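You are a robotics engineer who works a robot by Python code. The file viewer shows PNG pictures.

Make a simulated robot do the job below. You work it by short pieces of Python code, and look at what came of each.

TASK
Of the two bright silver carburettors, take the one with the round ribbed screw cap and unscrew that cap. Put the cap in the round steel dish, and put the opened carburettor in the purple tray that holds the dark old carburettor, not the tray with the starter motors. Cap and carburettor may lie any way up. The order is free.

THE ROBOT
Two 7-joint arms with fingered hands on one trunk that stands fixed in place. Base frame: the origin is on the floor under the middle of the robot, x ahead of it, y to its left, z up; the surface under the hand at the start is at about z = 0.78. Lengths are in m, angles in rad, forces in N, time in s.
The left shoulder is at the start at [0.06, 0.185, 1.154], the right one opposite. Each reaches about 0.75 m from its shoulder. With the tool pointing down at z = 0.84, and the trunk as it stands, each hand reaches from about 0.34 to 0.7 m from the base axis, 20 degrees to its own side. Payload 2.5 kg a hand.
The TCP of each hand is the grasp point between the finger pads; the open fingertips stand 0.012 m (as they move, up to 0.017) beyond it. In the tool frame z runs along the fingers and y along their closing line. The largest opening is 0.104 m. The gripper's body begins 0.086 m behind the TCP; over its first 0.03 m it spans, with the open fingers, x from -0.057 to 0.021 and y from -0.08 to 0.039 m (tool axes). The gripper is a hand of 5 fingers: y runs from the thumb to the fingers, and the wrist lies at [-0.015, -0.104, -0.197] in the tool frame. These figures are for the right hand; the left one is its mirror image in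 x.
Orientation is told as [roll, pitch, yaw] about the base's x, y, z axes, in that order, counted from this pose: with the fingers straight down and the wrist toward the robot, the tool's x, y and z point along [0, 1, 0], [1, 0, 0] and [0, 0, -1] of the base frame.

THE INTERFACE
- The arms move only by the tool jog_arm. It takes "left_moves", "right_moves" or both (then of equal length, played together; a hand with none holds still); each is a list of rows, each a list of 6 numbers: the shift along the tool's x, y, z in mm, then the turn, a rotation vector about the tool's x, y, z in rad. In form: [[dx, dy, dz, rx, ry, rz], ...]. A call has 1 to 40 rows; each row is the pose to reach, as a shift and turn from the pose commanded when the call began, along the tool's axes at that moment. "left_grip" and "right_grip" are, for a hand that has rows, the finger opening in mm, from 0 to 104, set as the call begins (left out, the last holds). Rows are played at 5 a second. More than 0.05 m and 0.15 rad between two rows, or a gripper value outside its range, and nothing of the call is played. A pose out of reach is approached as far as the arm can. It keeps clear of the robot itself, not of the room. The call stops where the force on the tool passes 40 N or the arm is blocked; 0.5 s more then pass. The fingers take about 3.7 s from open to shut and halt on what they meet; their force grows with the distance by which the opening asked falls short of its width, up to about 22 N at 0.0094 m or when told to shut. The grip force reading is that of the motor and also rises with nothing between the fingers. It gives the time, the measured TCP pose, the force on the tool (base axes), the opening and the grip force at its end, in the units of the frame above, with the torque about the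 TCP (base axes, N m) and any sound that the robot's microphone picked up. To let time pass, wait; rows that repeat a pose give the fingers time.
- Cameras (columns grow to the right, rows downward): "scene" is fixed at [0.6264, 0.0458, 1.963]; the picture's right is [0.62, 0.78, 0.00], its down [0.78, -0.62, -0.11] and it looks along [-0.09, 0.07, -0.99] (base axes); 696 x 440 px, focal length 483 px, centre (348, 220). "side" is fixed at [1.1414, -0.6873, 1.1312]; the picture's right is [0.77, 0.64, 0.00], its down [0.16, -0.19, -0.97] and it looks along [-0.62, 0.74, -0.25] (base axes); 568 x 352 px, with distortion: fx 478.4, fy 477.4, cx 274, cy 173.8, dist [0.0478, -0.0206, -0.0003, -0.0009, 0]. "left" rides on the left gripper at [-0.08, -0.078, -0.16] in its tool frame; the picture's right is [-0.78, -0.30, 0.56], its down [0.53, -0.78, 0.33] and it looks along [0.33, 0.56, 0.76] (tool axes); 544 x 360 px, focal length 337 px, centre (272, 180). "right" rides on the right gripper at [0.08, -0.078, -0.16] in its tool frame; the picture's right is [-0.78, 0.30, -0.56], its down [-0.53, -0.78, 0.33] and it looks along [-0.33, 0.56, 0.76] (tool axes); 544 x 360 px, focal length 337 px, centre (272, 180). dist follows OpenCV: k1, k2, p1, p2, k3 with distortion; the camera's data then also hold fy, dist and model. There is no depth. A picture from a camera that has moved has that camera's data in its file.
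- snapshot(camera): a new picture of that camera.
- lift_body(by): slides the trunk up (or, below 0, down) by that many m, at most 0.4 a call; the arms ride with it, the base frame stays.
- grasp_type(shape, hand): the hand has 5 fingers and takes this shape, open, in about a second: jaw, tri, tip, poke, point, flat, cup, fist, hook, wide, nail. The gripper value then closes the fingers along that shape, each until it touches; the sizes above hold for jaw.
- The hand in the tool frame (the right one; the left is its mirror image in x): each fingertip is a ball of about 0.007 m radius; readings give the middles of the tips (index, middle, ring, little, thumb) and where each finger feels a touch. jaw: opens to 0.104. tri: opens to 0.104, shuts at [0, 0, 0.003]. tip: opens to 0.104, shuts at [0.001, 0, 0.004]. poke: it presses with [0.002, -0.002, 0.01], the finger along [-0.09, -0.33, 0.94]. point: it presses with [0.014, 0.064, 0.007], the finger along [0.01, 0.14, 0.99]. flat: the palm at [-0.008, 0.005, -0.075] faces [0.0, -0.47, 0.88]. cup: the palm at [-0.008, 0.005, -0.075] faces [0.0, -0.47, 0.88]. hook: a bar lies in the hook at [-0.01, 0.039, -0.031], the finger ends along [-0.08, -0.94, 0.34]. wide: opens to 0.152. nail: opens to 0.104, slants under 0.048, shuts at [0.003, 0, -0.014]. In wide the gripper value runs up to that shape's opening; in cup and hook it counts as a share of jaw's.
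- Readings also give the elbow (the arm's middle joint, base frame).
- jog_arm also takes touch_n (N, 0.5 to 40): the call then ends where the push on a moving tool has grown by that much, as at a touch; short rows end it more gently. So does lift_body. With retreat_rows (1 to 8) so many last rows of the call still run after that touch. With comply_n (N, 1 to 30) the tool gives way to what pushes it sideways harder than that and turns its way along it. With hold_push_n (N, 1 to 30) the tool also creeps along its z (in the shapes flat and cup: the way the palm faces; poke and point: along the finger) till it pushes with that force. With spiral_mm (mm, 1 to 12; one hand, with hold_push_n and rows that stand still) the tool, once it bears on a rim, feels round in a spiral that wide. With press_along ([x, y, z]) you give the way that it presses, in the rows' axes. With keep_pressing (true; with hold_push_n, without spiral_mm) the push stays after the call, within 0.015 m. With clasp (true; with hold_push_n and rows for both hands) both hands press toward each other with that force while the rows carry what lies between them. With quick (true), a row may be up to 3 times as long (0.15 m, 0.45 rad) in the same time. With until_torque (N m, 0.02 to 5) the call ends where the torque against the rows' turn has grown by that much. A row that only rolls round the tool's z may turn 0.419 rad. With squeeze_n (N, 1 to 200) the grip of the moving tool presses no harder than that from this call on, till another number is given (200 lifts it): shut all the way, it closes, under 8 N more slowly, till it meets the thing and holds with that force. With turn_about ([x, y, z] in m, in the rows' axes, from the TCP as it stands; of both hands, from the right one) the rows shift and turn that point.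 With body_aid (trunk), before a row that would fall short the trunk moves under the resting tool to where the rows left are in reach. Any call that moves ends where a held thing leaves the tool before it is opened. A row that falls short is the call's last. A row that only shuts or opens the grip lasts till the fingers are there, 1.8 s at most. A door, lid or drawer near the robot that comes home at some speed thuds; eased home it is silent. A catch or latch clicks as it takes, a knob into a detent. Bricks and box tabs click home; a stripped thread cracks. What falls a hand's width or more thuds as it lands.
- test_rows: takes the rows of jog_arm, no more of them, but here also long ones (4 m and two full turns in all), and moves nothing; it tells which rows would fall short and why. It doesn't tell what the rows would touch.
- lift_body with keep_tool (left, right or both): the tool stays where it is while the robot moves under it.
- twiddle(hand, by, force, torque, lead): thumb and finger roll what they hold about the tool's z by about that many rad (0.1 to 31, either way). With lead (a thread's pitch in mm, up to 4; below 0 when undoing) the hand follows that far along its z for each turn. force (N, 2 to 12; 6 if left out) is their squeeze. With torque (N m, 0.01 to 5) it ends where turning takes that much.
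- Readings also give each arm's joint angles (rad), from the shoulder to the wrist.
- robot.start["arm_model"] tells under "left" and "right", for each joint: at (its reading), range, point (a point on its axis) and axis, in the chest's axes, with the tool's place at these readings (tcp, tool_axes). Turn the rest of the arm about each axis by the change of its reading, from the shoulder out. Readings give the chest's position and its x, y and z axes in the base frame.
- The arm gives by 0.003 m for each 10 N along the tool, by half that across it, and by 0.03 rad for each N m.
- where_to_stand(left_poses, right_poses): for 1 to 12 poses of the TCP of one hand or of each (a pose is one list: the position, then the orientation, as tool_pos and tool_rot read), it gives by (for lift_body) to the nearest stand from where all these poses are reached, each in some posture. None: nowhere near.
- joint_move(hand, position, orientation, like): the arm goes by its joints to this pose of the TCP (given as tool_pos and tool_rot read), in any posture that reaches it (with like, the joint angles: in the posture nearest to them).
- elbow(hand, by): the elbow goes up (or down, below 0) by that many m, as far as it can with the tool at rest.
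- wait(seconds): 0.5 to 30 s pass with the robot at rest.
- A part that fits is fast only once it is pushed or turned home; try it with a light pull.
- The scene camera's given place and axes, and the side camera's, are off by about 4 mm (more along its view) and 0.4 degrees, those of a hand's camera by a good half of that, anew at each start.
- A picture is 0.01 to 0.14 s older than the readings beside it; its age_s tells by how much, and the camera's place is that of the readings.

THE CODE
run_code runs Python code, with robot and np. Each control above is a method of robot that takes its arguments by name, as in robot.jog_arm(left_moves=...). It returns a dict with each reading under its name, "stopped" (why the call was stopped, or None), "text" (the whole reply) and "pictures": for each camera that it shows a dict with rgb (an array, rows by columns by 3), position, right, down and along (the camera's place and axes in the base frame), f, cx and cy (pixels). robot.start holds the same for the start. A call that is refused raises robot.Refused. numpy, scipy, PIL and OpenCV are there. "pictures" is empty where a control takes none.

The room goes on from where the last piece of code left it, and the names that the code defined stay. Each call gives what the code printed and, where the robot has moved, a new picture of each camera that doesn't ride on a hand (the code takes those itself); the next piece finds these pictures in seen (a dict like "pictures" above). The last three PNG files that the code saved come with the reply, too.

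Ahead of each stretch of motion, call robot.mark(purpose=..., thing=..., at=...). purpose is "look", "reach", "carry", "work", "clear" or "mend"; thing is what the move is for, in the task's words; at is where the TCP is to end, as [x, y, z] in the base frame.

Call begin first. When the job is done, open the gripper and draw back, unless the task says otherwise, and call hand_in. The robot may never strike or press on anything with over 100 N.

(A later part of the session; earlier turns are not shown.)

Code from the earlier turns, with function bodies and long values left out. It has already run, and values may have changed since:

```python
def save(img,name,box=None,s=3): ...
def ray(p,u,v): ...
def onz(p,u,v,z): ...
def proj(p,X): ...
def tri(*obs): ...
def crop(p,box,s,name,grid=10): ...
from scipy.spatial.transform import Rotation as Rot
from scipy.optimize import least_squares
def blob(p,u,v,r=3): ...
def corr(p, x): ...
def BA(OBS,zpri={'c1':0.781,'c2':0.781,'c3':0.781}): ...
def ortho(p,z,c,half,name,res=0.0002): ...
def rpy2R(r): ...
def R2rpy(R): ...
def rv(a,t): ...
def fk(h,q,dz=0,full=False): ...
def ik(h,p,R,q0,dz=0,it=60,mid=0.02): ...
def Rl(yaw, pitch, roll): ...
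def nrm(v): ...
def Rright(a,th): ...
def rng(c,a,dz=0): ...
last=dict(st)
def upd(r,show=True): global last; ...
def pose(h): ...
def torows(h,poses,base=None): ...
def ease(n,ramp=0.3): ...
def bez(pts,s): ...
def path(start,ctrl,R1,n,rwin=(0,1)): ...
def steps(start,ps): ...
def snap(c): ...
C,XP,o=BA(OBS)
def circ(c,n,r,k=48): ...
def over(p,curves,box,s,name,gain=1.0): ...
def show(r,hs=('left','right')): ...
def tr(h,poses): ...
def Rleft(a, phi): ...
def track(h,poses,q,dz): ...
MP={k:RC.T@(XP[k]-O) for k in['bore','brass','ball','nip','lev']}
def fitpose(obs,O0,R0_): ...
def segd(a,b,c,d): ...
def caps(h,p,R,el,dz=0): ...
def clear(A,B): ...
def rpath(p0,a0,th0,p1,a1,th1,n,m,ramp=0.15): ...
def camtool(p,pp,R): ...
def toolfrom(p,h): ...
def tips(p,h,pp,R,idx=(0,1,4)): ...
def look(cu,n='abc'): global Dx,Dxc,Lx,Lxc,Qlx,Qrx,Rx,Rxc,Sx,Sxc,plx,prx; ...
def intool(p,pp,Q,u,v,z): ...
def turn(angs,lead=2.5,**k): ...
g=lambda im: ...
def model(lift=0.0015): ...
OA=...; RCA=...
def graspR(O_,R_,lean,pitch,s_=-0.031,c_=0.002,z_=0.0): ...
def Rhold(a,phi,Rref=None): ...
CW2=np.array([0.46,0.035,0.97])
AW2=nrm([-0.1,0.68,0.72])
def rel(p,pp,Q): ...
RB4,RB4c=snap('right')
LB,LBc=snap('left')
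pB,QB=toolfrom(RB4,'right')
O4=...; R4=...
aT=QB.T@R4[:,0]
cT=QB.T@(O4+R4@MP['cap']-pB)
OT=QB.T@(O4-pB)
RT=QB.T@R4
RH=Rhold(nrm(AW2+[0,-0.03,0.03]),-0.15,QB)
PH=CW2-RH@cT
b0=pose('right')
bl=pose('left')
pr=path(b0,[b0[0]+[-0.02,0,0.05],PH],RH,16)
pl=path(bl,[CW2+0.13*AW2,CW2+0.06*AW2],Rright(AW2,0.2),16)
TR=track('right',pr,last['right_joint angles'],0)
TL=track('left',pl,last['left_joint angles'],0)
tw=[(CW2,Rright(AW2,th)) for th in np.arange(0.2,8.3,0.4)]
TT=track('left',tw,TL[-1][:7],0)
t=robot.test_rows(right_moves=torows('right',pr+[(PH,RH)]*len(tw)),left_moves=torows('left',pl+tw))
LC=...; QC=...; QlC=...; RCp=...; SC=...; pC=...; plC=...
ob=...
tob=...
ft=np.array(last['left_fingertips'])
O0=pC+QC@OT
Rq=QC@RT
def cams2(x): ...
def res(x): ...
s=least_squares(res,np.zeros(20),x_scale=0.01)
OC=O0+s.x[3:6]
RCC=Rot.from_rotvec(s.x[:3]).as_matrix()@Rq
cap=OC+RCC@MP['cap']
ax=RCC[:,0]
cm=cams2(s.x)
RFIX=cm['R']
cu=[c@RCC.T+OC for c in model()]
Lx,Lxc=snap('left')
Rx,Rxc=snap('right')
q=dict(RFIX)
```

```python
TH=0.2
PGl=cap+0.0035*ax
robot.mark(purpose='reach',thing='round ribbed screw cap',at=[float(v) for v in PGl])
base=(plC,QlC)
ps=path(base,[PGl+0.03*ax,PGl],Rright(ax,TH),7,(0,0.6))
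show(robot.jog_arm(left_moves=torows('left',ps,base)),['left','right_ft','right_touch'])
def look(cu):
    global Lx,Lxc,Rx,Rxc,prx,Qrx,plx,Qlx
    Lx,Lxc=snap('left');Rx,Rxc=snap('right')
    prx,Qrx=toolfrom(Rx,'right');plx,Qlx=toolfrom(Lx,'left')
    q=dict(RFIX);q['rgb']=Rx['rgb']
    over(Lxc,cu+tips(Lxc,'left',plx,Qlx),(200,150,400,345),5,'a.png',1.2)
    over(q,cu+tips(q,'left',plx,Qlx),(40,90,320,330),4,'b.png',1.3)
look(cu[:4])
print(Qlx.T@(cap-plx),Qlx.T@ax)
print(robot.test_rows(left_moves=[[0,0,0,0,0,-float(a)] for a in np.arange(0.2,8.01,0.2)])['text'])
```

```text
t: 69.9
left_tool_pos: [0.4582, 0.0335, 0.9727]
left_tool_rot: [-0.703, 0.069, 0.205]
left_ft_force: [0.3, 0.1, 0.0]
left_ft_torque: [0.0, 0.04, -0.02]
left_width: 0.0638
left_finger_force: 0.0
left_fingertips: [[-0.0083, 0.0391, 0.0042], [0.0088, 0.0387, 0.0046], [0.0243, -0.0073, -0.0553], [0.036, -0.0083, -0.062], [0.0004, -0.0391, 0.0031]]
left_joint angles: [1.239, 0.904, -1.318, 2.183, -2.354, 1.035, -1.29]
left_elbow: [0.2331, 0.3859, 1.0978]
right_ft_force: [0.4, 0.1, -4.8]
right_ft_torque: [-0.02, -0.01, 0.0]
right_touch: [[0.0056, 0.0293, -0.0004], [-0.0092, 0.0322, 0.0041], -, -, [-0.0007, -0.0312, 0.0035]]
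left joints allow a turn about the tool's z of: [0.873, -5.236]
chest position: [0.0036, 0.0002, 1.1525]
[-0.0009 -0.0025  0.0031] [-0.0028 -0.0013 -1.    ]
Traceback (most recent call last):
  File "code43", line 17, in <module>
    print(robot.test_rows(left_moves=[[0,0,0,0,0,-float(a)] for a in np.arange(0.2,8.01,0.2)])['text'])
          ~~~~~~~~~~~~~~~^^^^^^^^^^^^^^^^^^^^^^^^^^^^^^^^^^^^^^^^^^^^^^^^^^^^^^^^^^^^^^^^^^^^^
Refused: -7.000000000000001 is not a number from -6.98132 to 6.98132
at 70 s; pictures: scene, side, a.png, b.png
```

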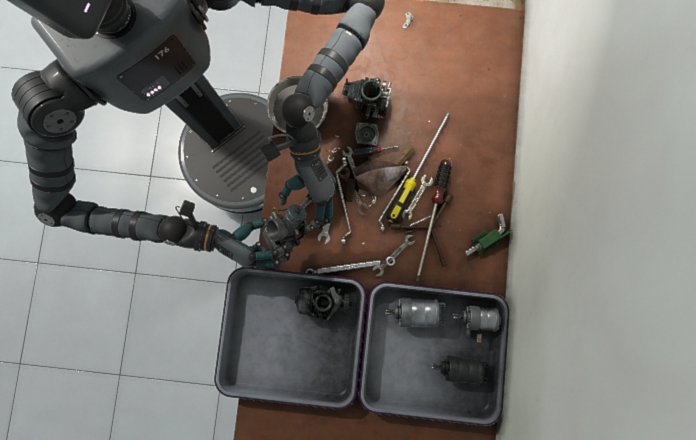

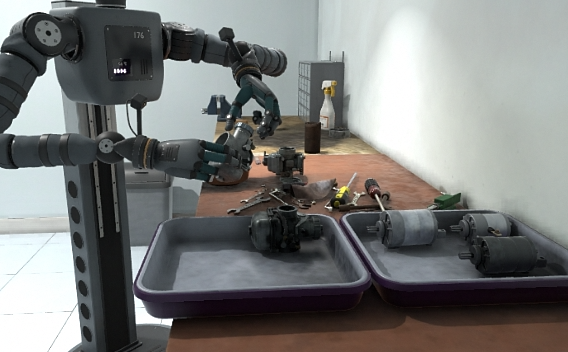

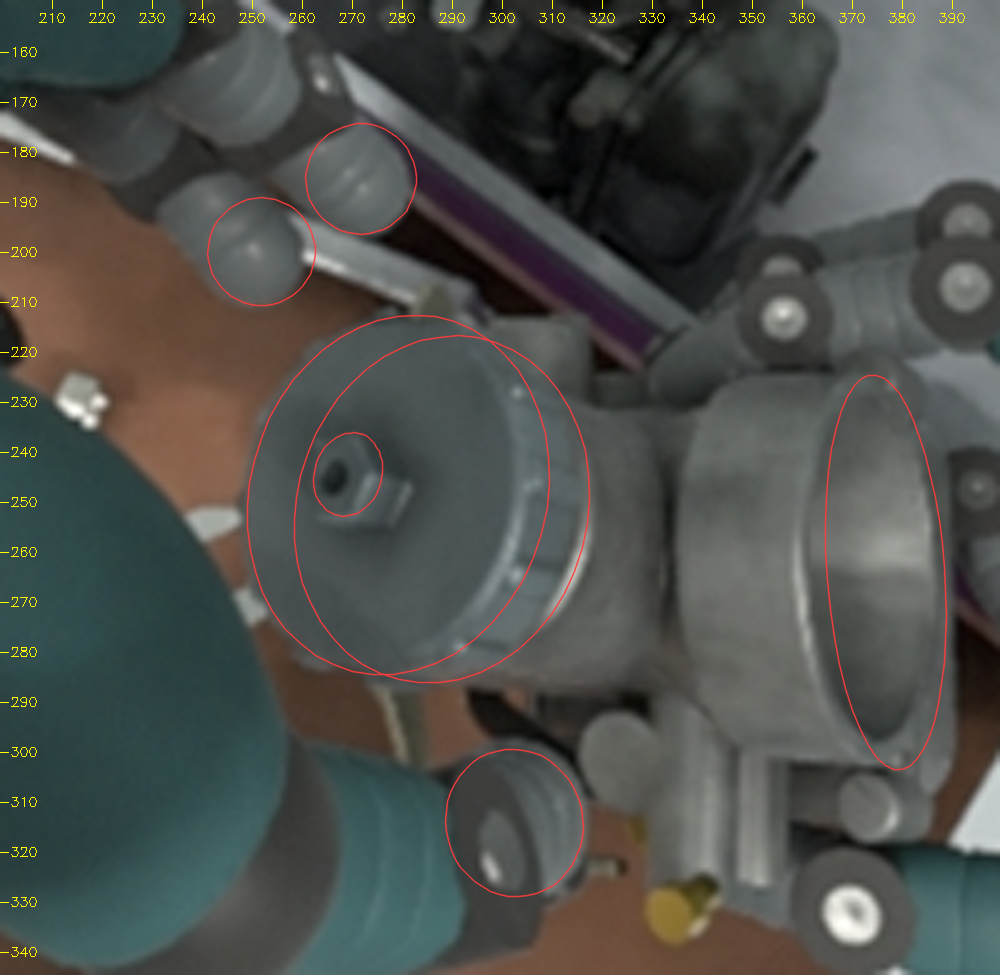

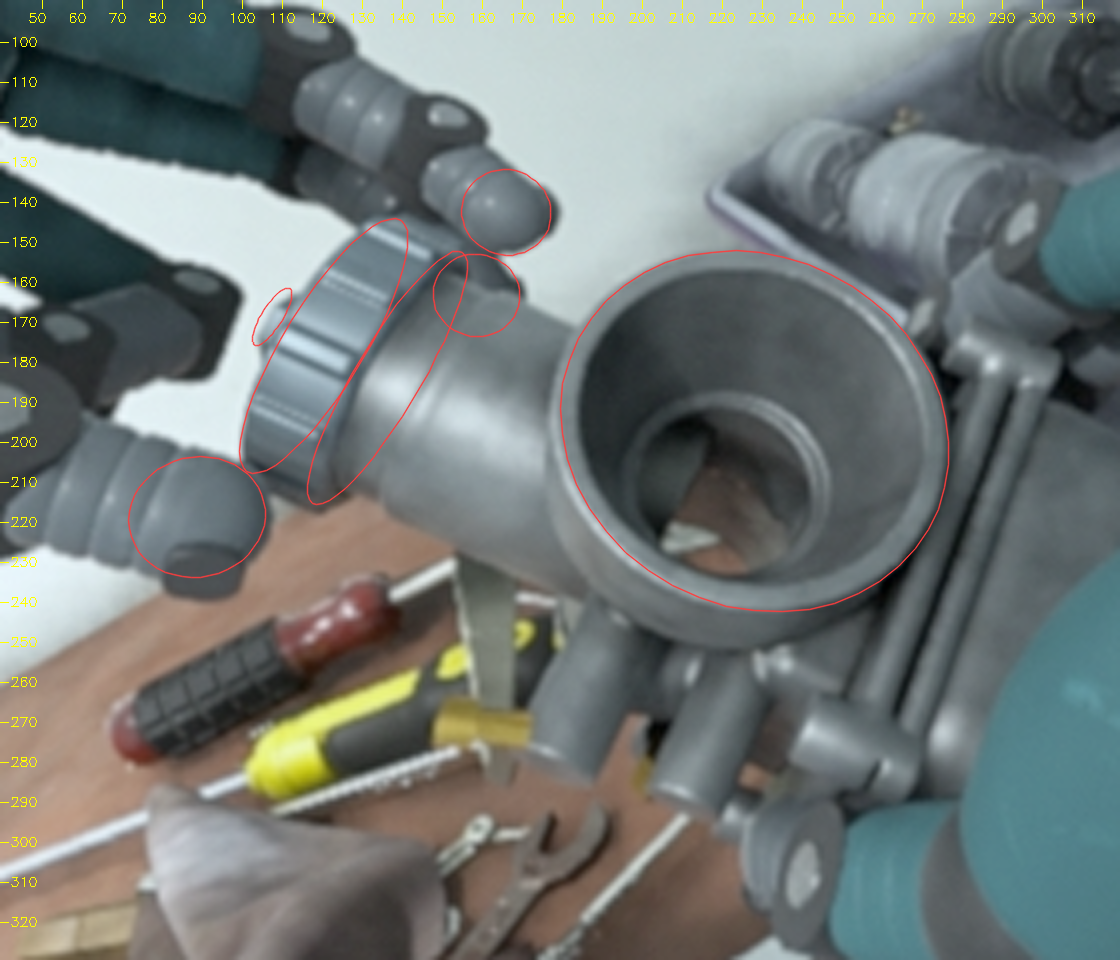

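```python
print(robot.test_rows(left_moves=[[0,0,0,0,0,-float(a)] for a in np.arange(0.2,6.9,0.2)])['text'])
off=intool(Lxc,plx,Qlx,266.5,245.3,0.0031-0.0133);print(off)
dx,dy=np.clip((off[:2]-[0,-0.0008])*1000,-2.5,2.5)
show(robot.jog_arm(left_moves=[[float(dx),float(dy),0,0,0,0]]*7,left_grip=0),['left','right_ft','right_mean','right_touch'])
look(cu[:4])
```

```text
every row is in reach
left fingertips at the last pose, as now bent (base frame): [[0.494, 0.048, 0.959], [0.482, 0.058, 0.95], [0.433, 0.079, 1.004], [0.424, 0.089, 1.004], [0.43, 0.011, 0.985]]
[ 0.0006 -0.0023 -0.0102]
t: 71.7
left_tool_pos: [0.4576, 0.0342, 0.9723]
left_tool_rot: [-0.703, 0.069, 0.205]
left_ft_force: [0.1, 0.2, 0.3]
left_mean force: [-0.08, -0.07, 0.28]
left_ft_torque: [-0.01, -0.01, 0.0]
left_width: 0.0326
left_finger_force: 21.1
left_fingertips: [[-0.0093, 0.0224, 0.0042], [0.0087, 0.0206, 0.0033], [0.0246, -0.007, -0.0584], [0.0365, -0.0081, -0.0638], [0.0, -0.0251, 0.0017]]
left_touch: [[-0.0083, 0.018, 0.0044], [0.0075, 0.0172, 0.0029], -, -, [-0.0007, -0.0203, 0.0018]]
left_joint angles: [1.236, 0.908, -1.318, 2.189, -2.356, 1.037, -1.286]
left_elbow: [0.2342, 0.387, 1.0973]
right_ft_force: [0.7, 0.1, -4.4]
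right_mean force: [-0.16, 0.18, -4.45]
right_ft_torque: [0.01, 0.02, -0.02]
right_touch: [[0.006, 0.0277, 0.0004], [-0.0085, 0.0322, 0.0041], -, -, [-0.0009, -0.0309, 0.0018]]
left joints allow a turn about the tool's z of: [0.873, -5.236]
chest position: [0.0036, 0.0002, 1.1525]
at 72 s; pictures: scene, side, a.png, b.png
```

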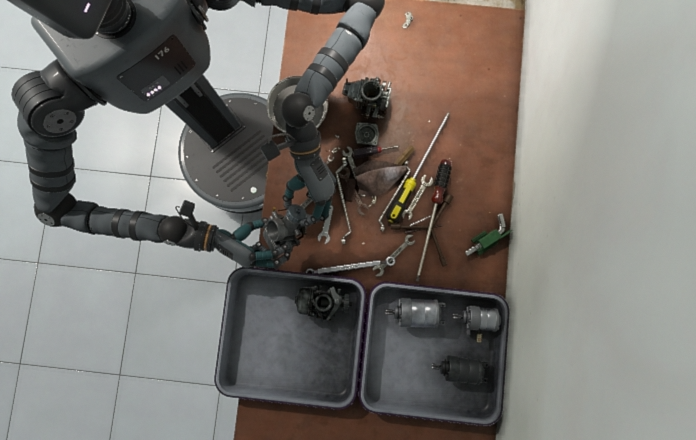

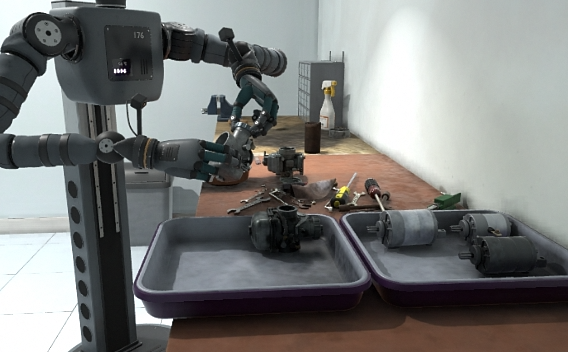

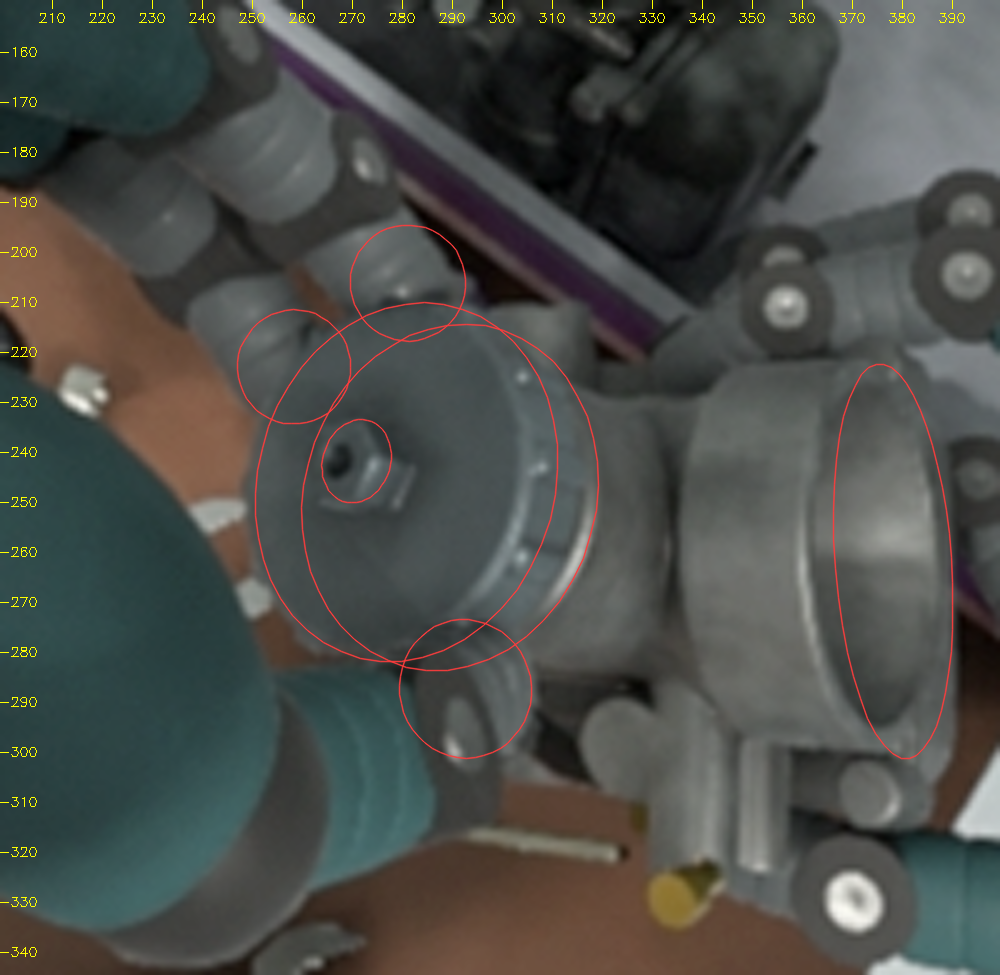

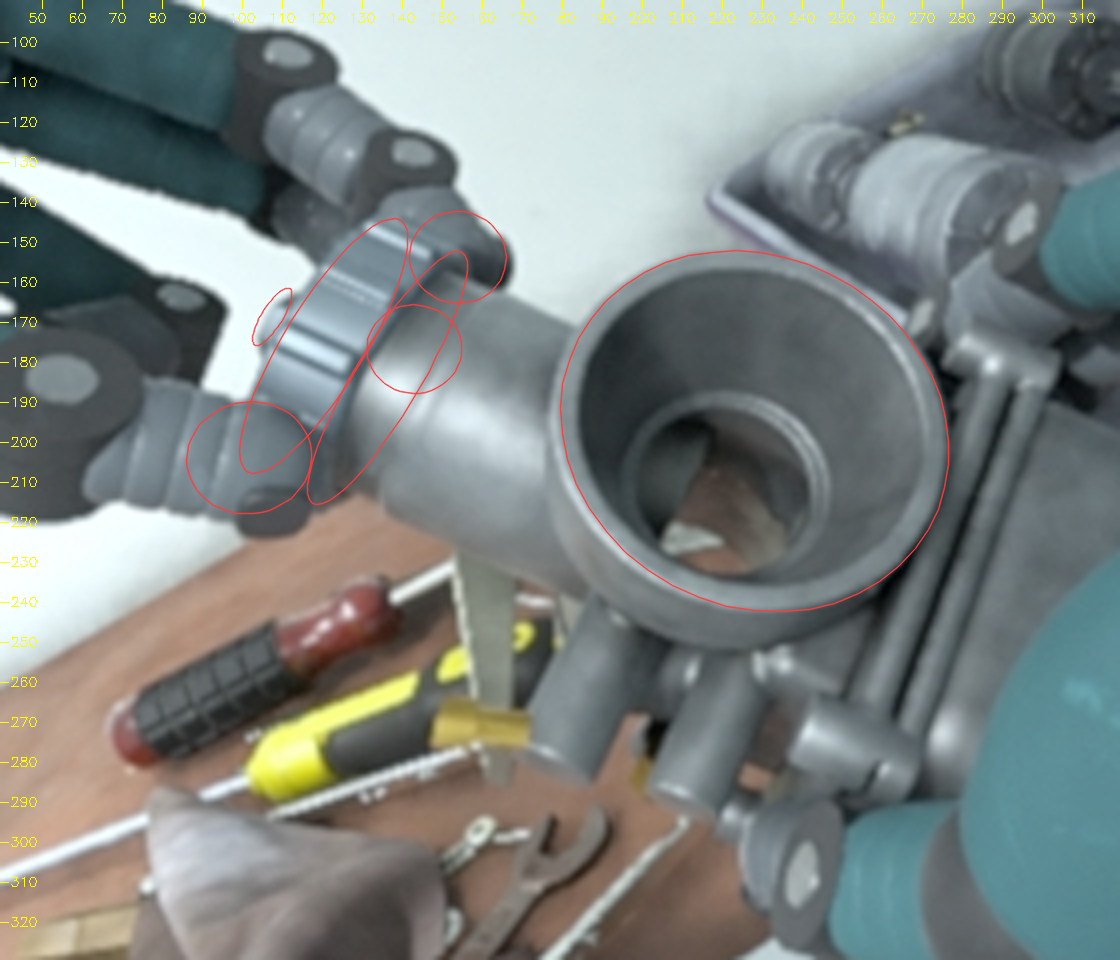

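```python
robot.mark(purpose='work',thing='round ribbed screw cap',at=[float(v) for v in PGl+0.004*ax])
def turnL(total,n,pull=0.0,lead=1.8):
    e=ease(n,0.15)
    rows=[[0,0,float(-(lead*total/(2*np.pi)+pull)*k),0,0,float(-total*k)] for k in e]
    r=show(robot.jog_arm(left_moves=rows,turn_about=[0,-0.0006,0.0035]),['left','right_ft','right_mean','right_touch'])
    print('axial torque L',np.array(last['left_ft_torque'])@ax,'axial force L',np.array(last['left_ft_force'])@ax,'R',(np.array(last['right_ft_force'])+[0,0,4.4])@ax)
turnL(2.1,18,2.0);TH+=2.1
look(cu[:4])
```

```text
t: 75.6
left_tool_pos: [0.4559, 0.0348, 0.9742]
left_tool_rot: [0.463, 0.548, 2.465]
left_ft_force: [-0.2, -2.9, -1.6]
left_ft_torque: [-0.1, -0.02, 0.03]
left_width: 0.0294
left_finger_force: 21.7
left_fingertips: [[-0.0093, 0.0224, 0.0042], [0.01, 0.0214, 0.0041], [0.0254, -0.0043, -0.0641], [0.0368, -0.0059, -0.0698], [0.0, -0.0248, 0.004]]
left_touch: [[-0.0082, 0.018, 0.004], [0.007, 0.0175, 0.0037], -, -, [-0.0013, -0.0201, 0.0031]]
left_joint angles: [1.511, 0.41, -1.335, 1.29, -1.288, 1.815, 0.005]
left_elbow: [0.317, 0.2742, 1.1432]
right_ft_force: [0.8, 3.6, -3.7]
right_ft_torque: [-0.05, 0.11, -0.03]
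right_touch: [[0.0059, 0.0287, -0.0008], [-0.0091, 0.0327, 0.0037], -, -, [0.0003, -0.031, 0.0014]]
left joints allow a turn about the tool's z of: [4.887, -3.142]
chest position: [0.0054, -0.0007, 1.1524]
axial torque L 0.017937254611863403 axial force L -3.0657158193120235 R 2.780931647674442
at 76 s; pictures: scene, side, a.png, b.png
```

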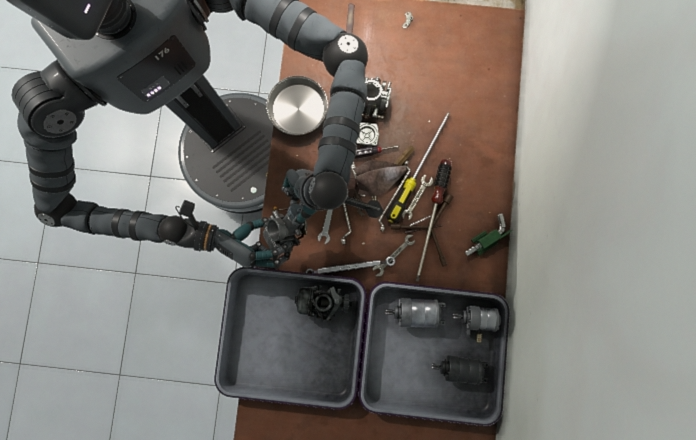

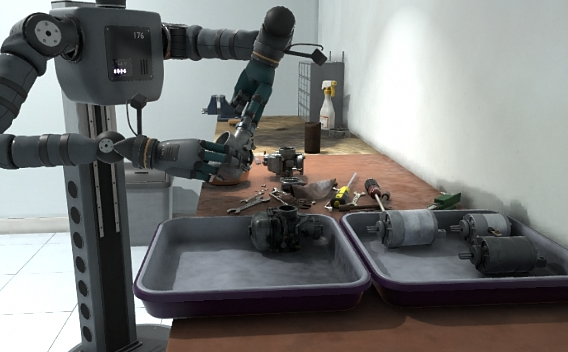

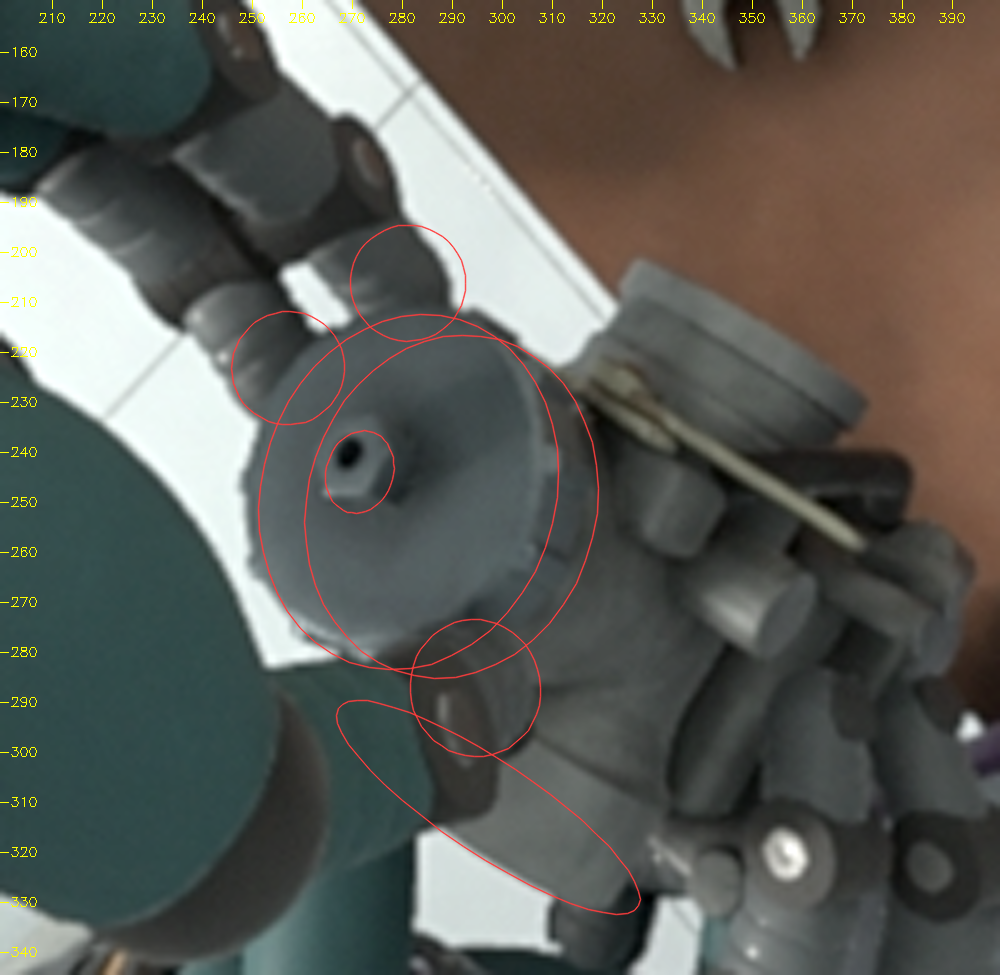

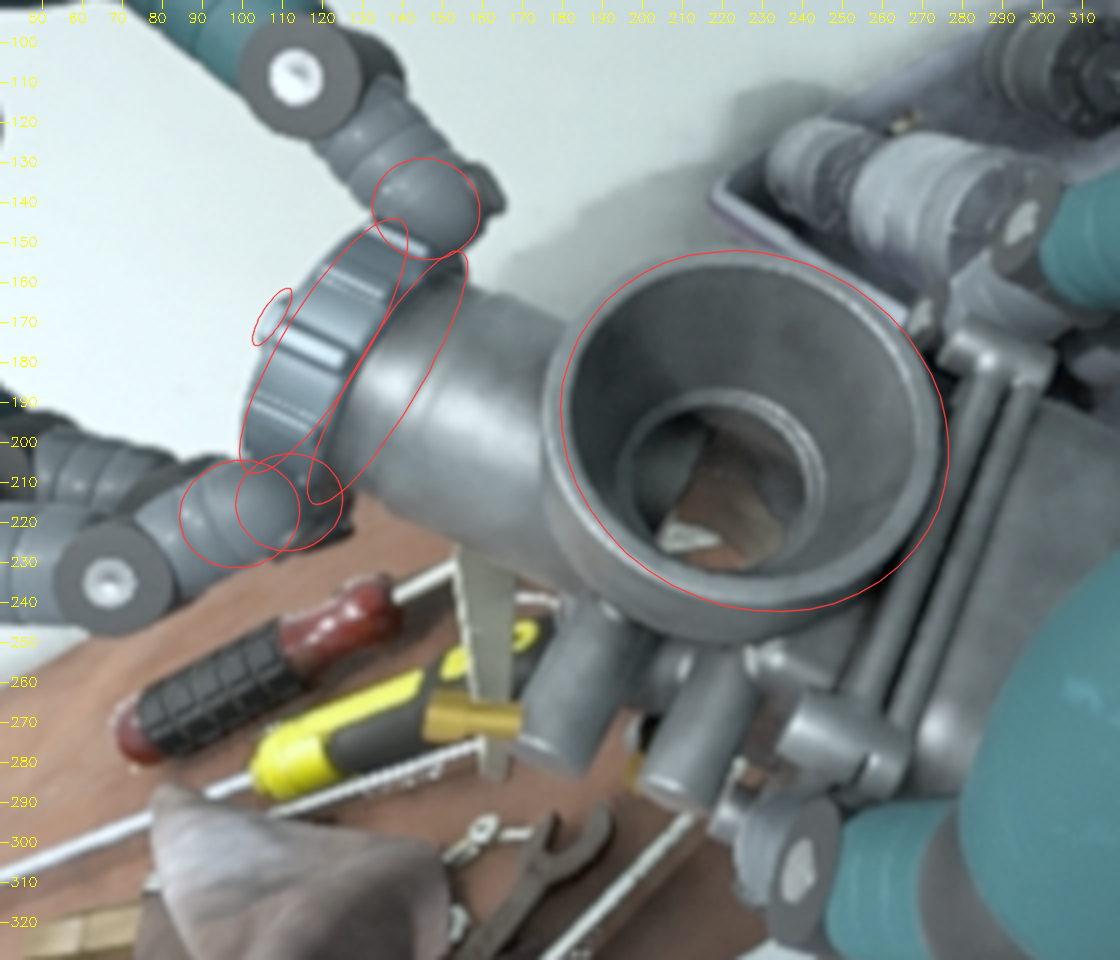

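```python
turnL(2.0,17,0.0,1.5);TH+=2.0
look(cu[:4])
```

```text
t: 79.2
left_tool_pos: [0.4565, 0.0348, 0.9761]
left_tool_rot: [0.39, -0.607, -2.081]
left_ft_force: [0.3, -3.8, -0.9]
left_ft_torque: [-0.22, 0.02, -0.05]
left_width: 0.0288
left_finger_force: 22.3
left_fingertips: [[-0.0077, 0.0223, 0.0037], [0.0094, 0.02, 0.0031], [0.0251, -0.004, -0.0662], [0.0368, -0.0059, -0.0698], [0.0, -0.0248, 0.004]]
left_touch: [[-0.008, 0.0181, 0.0041], [0.0071, 0.0164, 0.0036], -, -, [-0.0008, -0.02, 0.003]]
left_joint angles: [1.154, 0.7, -1.169, 1.297, -0.628, 1.253, 1.36]
left_elbow: [0.2613, 0.3464, 1.0718]
right_ft_force: [-0.1, 3.5, -4.8]
right_ft_torque: [-0.09, 0.0, 0.05]
right_touch: [[0.0061, 0.0292, 0.0004], [-0.0075, 0.0319, 0.0041], -, -, [-0.001, -0.0313, 0.0038]]
left joints allow a turn about the tool's z of: [6.283, -1.222]
chest position: [0.0051, -0.0002, 1.1524]
axial torque L -0.007973538537633718 axial force L -3.1485512684504493 R 1.9484722201743496
at 79 s; pictures: scene, side, a.png, b.png
```

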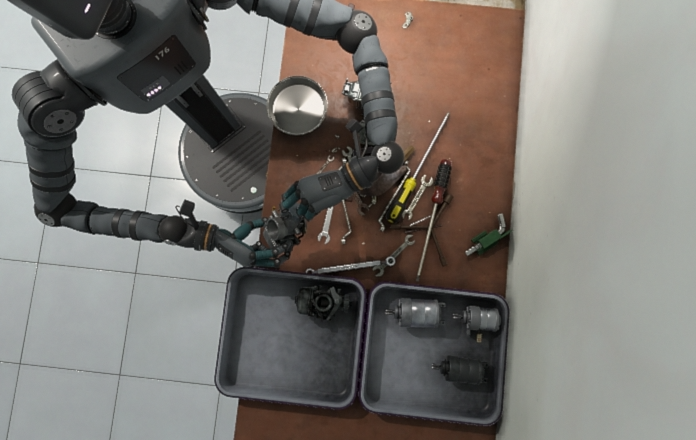

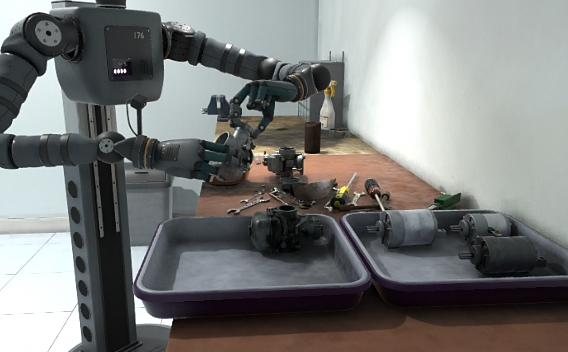

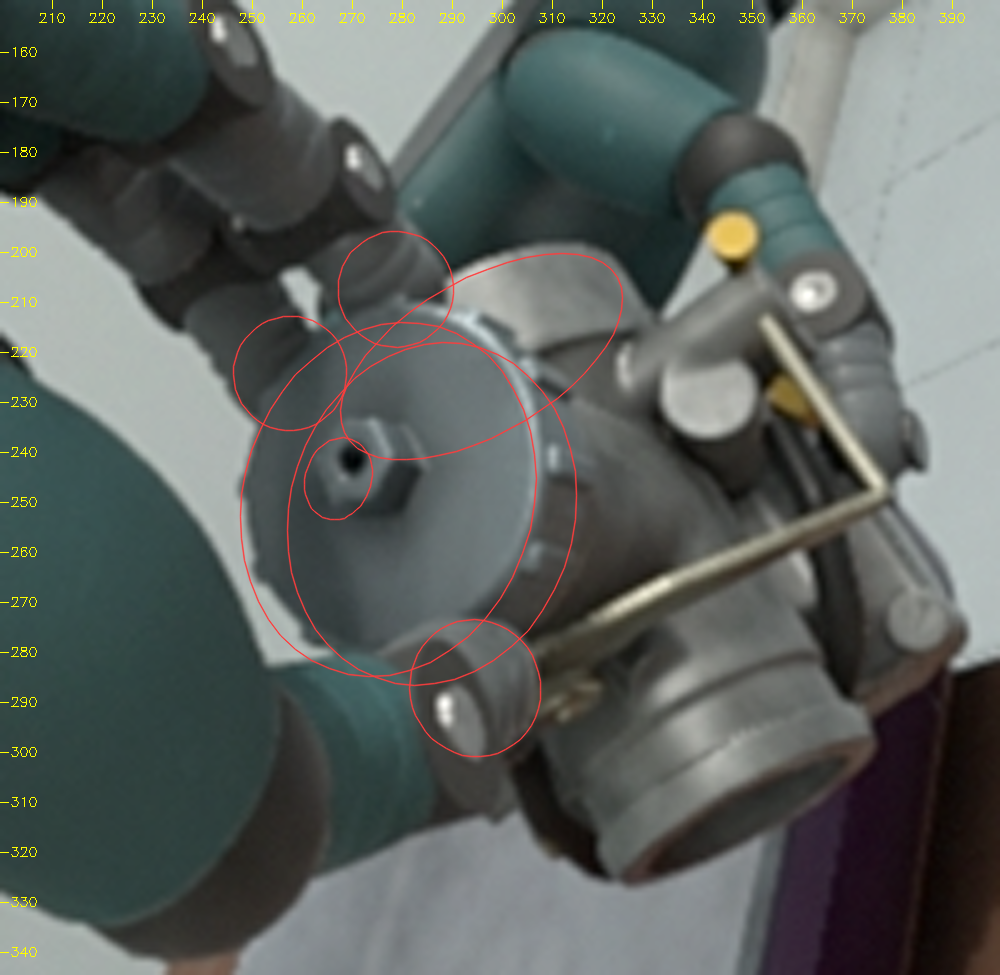

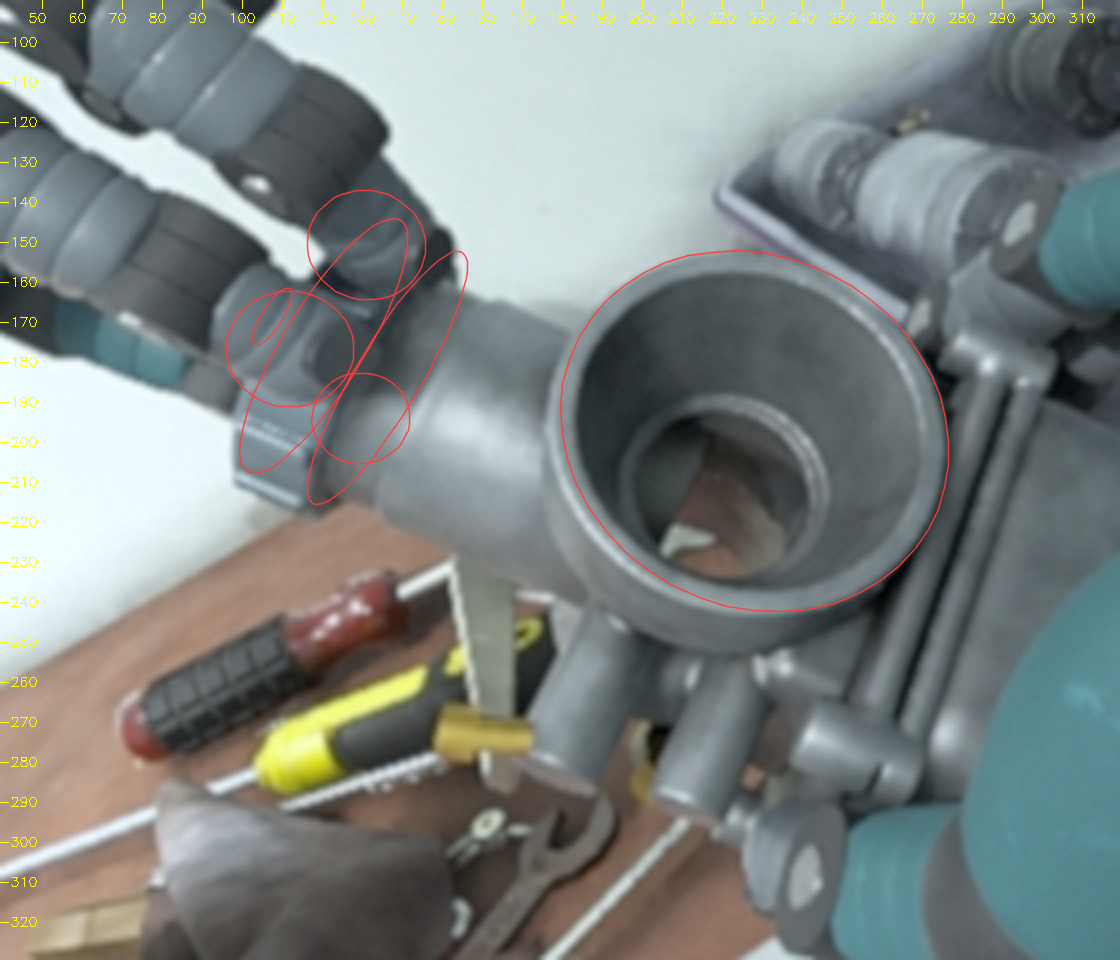

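```python
for n,tot in[(28,2.8),(38,3.8)]:
    print(robot.test_rows(left_moves=[[0,0,0,0,0,-float(a)] for a in np.linspace(tot/n,tot,n)])['text'][:300])
def swivel(h,q):
    p,R,pts,_=fk(h,q,0,True); sh,el,w=pts[1],pts[3],pts[5]
    u=nrm(w-sh); d=nrm(np.array([0,0,-1.])+u*u[2]); o=np.cross(u,d)*(1 if h=='left' else -1)
    e=el-sh; return np.arctan2(e@o,e@d),el
def iksw(h,p,R,sw,q0):
    def f(q):
        pp,RR=fk(h,q); return np.r_[pp-p,0.3*Rot.from_matrix(RR@R.T).as_rotvec(),0.2*(swivel(h,q)[0]-sw)]
    return least_squares(f,q0).x
q=np.array(last['left_joint angles']);p0,Q0=fk('left',q);print(swivel('left',q))
for qq in[[1.236, 0.908, -1.318, 2.189, -2.356, 1.037, -1.286],[1.511, 0.41, -1.335, 1.29, -1.288, 1.815, 0.005]]:print(swivel('left',qq))
sw0=swivel('left',q)[0]
for d in[0,0.15,0.3,0.45]:
    qq=q.copy();print('swivel',sw0+d)
    for a_ in np.arange(0,3.01,0.05):
        qq=iksw('left',p0,Q0@rv([0,0,1],-a_),sw0+d,qq)
        if round(a_*20) in(0,10,18,22,24,26,28,30,34,44,60): print(round(a_,2),qq.round(2),swivel('left',qq)[1].round(3))
```

```text
every row is in reach
left fingertips at the last pose, as now bent (base frame): [[0.478, 0.043, 0.966], [0.463, 0.051, 0.959], [0.43, 0.087, 1.014], [0.419, 0.095, 1.013], [0.439, 0.019, 0.983]]
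every row is in reach
left fingertips at the last pose, as now bent (base frame): [[0.458, 0.052, 0.957], [0.441, 0.047, 0.96], [0.428, 0.069, 1.03], [0.416, 0.068, 1.036], [0.462, 0.016, 0.989]]
(np.float64(1.2847858288080864), array([0.2636, 0.345 , 1.0726]))
(np.float64(1.4009142676952397), array([0.2338, 0.3861, 1.099 ]))
(np.float64(1.365716485302856), array([0.316 , 0.275 , 1.1432]))
swivel 1.2847858288080864
0.0 [ 1.15  0.7  -1.17  1.3  -0.63  1.25  1.36] [0.264 0.345 1.073]
0.5 [ 0.99  0.85 -1.08  1.58 -0.69  0.86  1.81] [0.226 0.377 1.058]
0.9 [ 0.88  0.94 -1.01  1.8  -0.97  0.57  2.38] [0.201 0.393 1.052]
1.1 [ 0.85  0.97 -0.99  1.91 -1.29  0.47  2.84] [0.193 0.398 1.052]
1.2 [ 0.84  0.98 -0.98  1.95 -1.5   0.45  3.13] [0.191 0.4   1.053]
1.3 [ 0.84  0.99 -0.98  2.   -1.71  0.46  3.42] [0.19  0.401 1.053]
1.4 [ 0.85  0.99 -0.99  2.04 -1.91  0.49  3.69] [0.19  0.402 1.055]
1.5 [ 0.86  0.99 -1.    2.08 -2.07  0.54  3.94] [0.191 0.401 1.056]
1.7 [ 0.91  0.98 -1.04  2.14 -2.27  0.69  4.32] [0.198 0.399 1.06 ]
2.2 [ 1.1   0.87 -1.14  2.19 -2.34  1.13  4.92] [0.231 0.38  1.076]
3.0 [ 1.34  0.63 -1.2   1.98 -2.    1.63  5.56] [0.286 0.329 1.108]
swivel 1.4347858288080864
0.0 [ 1.27  0.73 -1.36  1.3  -0.48  1.2   1.28] [0.267 0.35  1.093]
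0.5 [ 1.14  0.89 -1.3   1.58 -0.5   0.8   1.69] [0.231 0.383 1.082]
0.9 [ 1.06  0.99 -1.25  1.8  -0.75  0.47  2.22] [0.207 0.4   1.08 ]
1.1 [ 1.05  1.02 -1.24  1.91 -1.1   0.35  2.73] [0.2   0.406 1.081]
1.2 [ 1.04  1.03 -1.24  1.95 -1.38  0.32  3.08] [0.198 0.407 1.082]
1.3 [ 1.05  1.04 -1.25  2.   -1.67  0.33  3.46] [0.197 0.408 1.083]
1.4 [ 1.06  1.04 -1.25  2.04 -1.93  0.37  3.8 ] [0.197 0.409 1.085]
1.5 [ 1.08  1.04 -1.27  2.08 -2.12  0.43  4.08] [0.198 0.409 1.087]
1.7 [ 1.13  1.03 -1.3   2.14 -2.32  0.59  4.47] [0.204 0.406 1.092]
2.2 [ 1.3   0.91 -1.37  2.19 -2.33  1.03  5.03] [0.235 0.387 1.109]
3.0 [ 1.48  0.66 -1.38  1.98 -1.92  1.51  5.61] [0.285 0.336 1.138]
swivel 1.5847858288080865
0.0 [ 1.38  0.74 -1.56  1.3  -0.33  1.17  1.18] [0.271 0.352 1.114]
0.5 [ 1.31  0.91 -1.54  1.58 -0.3   0.76  1.54] [0.237 0.385 1.107]
0.9 [ 1.27  1.01 -1.53  1.8  -0.45  0.41  1.99] [0.214 0.403 1.108]
1.1 [ 1.27  1.04 -1.53  1.91 -0.78  0.25  2.48] [0.207 0.408 1.11 ]
1.2 [ 1.28  1.06 -1.54  1.95 -1.15  0.2   2.93] [0.205 0.41  1.112]
1.3 [ 1.29  1.06 -1.55  2.   -1.64  0.2   3.5 ] [0.204 0.411 1.113]
1.4 [ 1.31  1.06 -1.56  2.04 -2.02  0.24  3.97] [0.204 0.412 1.116]
1.5 [ 1.33  1.06 -1.57  2.08 -2.25  0.32  4.29] [0.205 0.411 1.118]
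1.7 [ 1.38  1.04 -1.59  2.14 -2.42  0.49  4.66] [0.211 0.408 1.124]
2.2 [ 1.51  0.92 -1.61  2.19 -2.33  0.93  5.15] [0.239 0.389 1.142]
3.0 [ 1.64  0.67 -1.56  1.98 -1.85  1.38  5.65] [0.284 0.338 1.169]
swivel 1.7347858288080864
0.0 [ 1.5   0.73 -1.76  1.3  -0.17  1.14  1.09] [0.275 0.35  1.135]
0.5 [ 1.47  0.9  -1.78  1.58 -0.08  0.74  1.39] [0.243 0.384 1.132]
0.9 [ 1.49  1.   -1.8   1.8  -0.07  0.38  1.68] [0.222 0.402 1.135]
1.1 [ 1.51  1.03 -1.82  1.91 -0.2   0.19  1.97] [0.215 0.407 1.139]
1.2 [ 1.52  1.04 -1.83  1.95 -0.52  0.1   2.37] [0.213 0.408 1.141]
1.3 [ 1.54  1.05 -1.85  2.   -1.61  0.07  3.55] [0.212 0.409 1.144]
1.4 [ 1.56  1.05 -1.86  2.04 -2.34  0.14  4.38] [0.212 0.409 1.147]
1.5 [ 1.58  1.04 -1.87  2.08 -2.53  0.22  4.65] [0.213 0.409 1.15 ]
1.7 [ 1.63  1.02 -1.88  2.14 -2.57  0.41  4.9 ] [0.218 0.406 1.156]
2.2 [ 1.72  0.9  -1.86  2.19 -2.35  0.83  5.27] [0.242 0.385 1.175]
3.0 [ 1.79  0.66 -1.75  1.98 -1.78  1.26  5.68] [0.281 0.336 1.2  ]
at 79 s; pictures: scene, side
```

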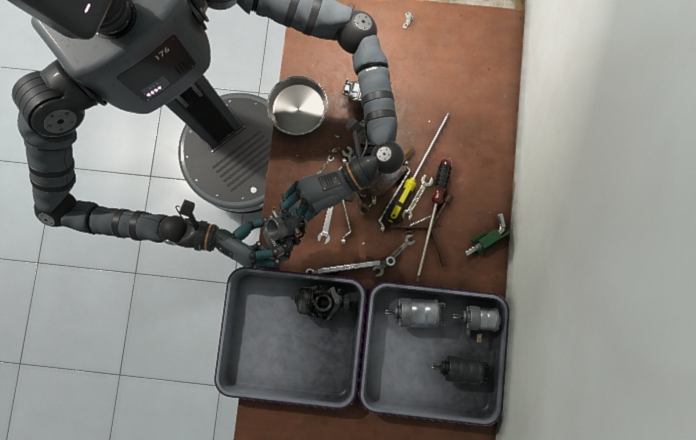

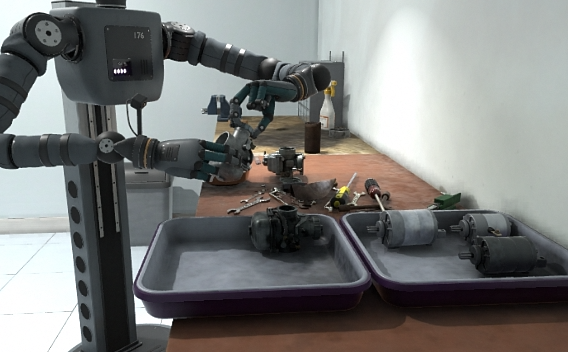

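```python
show(robot.elbow(hand='left',by=0.08),['left','right_ft','right_touch'])
print(swivel('left',last['left_joint angles']))
look(cu[:4])
```

```text
t: 80.7
left_tool_pos: [0.4568, 0.0346, 0.9763]
left_tool_rot: [0.391, -0.606, -2.08]
left_ft_force: [1.0, -4.3, -0.6]
left_ft_torque: [-0.16, 0.05, -0.05]
left_width: 0.0285
left_finger_force: 21.8
left_fingertips: [[-0.0089, 0.0216, 0.0039], [0.0089, 0.0215, 0.0028], [0.0251, -0.004, -0.0662], [0.0368, -0.0059, -0.0698], [0.0, -0.0248, 0.004]]
left_touch: [[-0.008, 0.0179, 0.0031], [0.0059, 0.018, 0.0039], -, -, [-0.0007, -0.0212, 0.0025]]
left_joint angles: [1.571, 0.714, -1.897, 1.297, -0.063, 1.133, 1.009]
left_elbow: [0.2787, 0.3469, 1.1457]
right_ft_force: [-0.9, 4.2, -2.8]
right_ft_torque: [-0.06, -0.07, 0.05]
right_touch: [[0.0059, 0.0285, 0.0007], [-0.0077, 0.032, 0.0045], -, -, [-0.0009, -0.0308, 0.0022]]
chest position: [0.0051, -0.0004, 1.1554]
(np.float64(1.837666778020122), array([0.2773, 0.3477, 1.1474]))
at 81 s; pictures: scene, side, a.png, b.png
```

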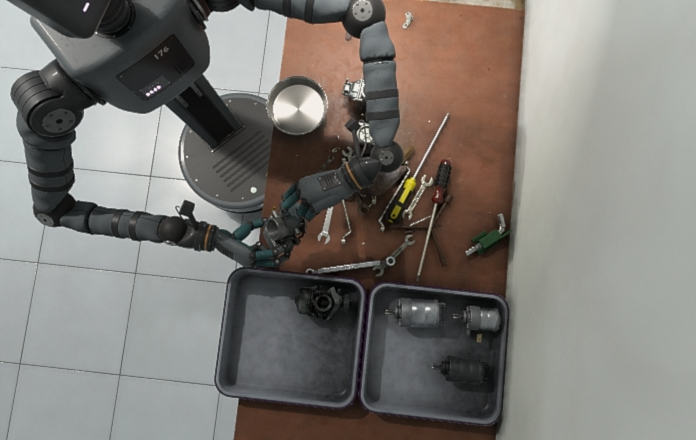

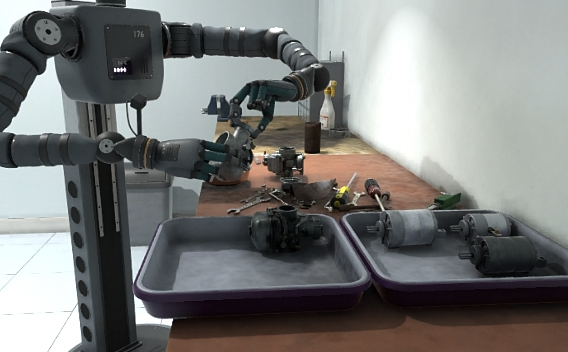

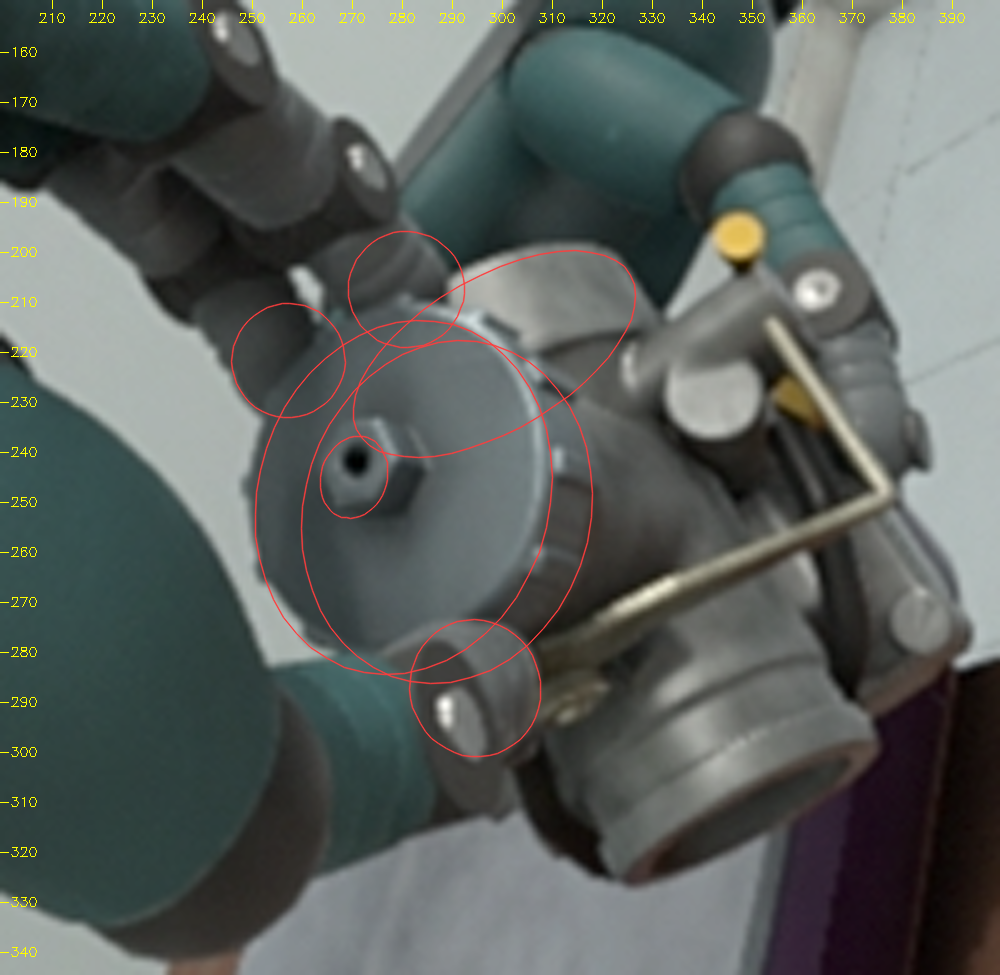

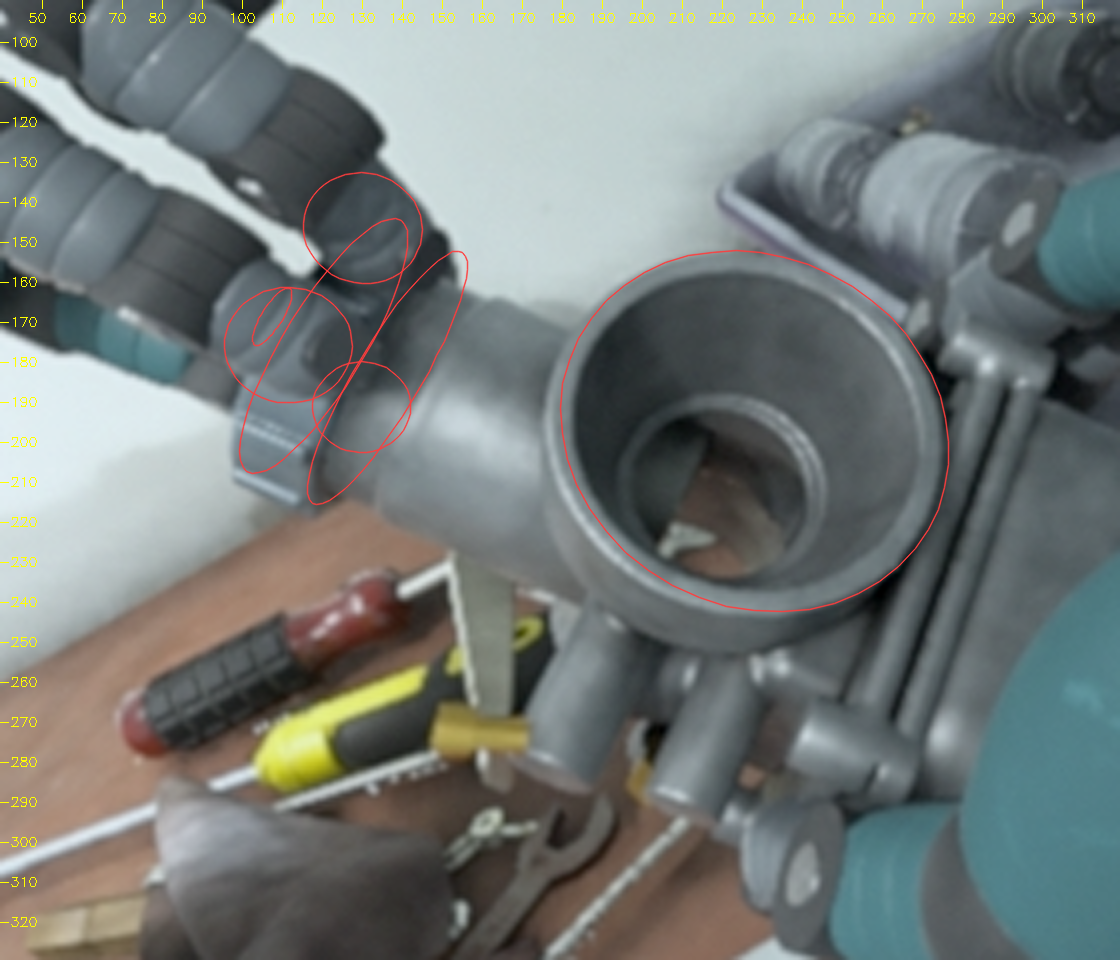

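```python
turnL(2.9,30,0.0,1.2);TH+=2.9
look(cu[:4])
```

```text
t: 87.0
left_tool_pos: [0.4552, 0.0362, 0.9753]
left_tool_rot: [-0.529, 0.492, 0.81]
left_ft_force: [-1.3, -2.3, -2.7]
left_ft_torque: [-0.02, 0.04, -0.08]
left_width: 0.0281
left_finger_force: 21.8
left_fingertips: [[-0.0089, 0.0216, 0.0039], [0.0087, 0.0209, 0.0046], [0.0251, -0.004, -0.0662], [0.0368, -0.0059, -0.0698], [-0.0019, -0.0245, 0.0026]]
left_touch: [[-0.0084, 0.018, 0.0039], [0.0057, 0.0173, 0.0031], -, -, [-0.0014, -0.0205, 0.003]]
left_joint angles: [1.782, 0.696, -1.758, 2.03, 1.271, -1.223, 2.51]
left_elbow: [0.2752, 0.3428, 1.194]
right_ft_force: [0.6, 2.9, -2.2]
right_ft_torque: [0.01, 0.08, -0.02]
right_touch: [[0.0057, 0.029, 0.0015], [-0.0077, 0.0318, 0.004], -, -, [0.0, -0.0304, 0.0025]]
left joints allow a turn about the tool's z of: [6.283, -1.745]
chest position: [0.0039, 0.0006, 1.1534]
axial torque L -0.03379282353316429 axial force L -3.433258023472624 R 3.4919511323825123
at 87 s; pictures: scene, side, a.png, b.png
```

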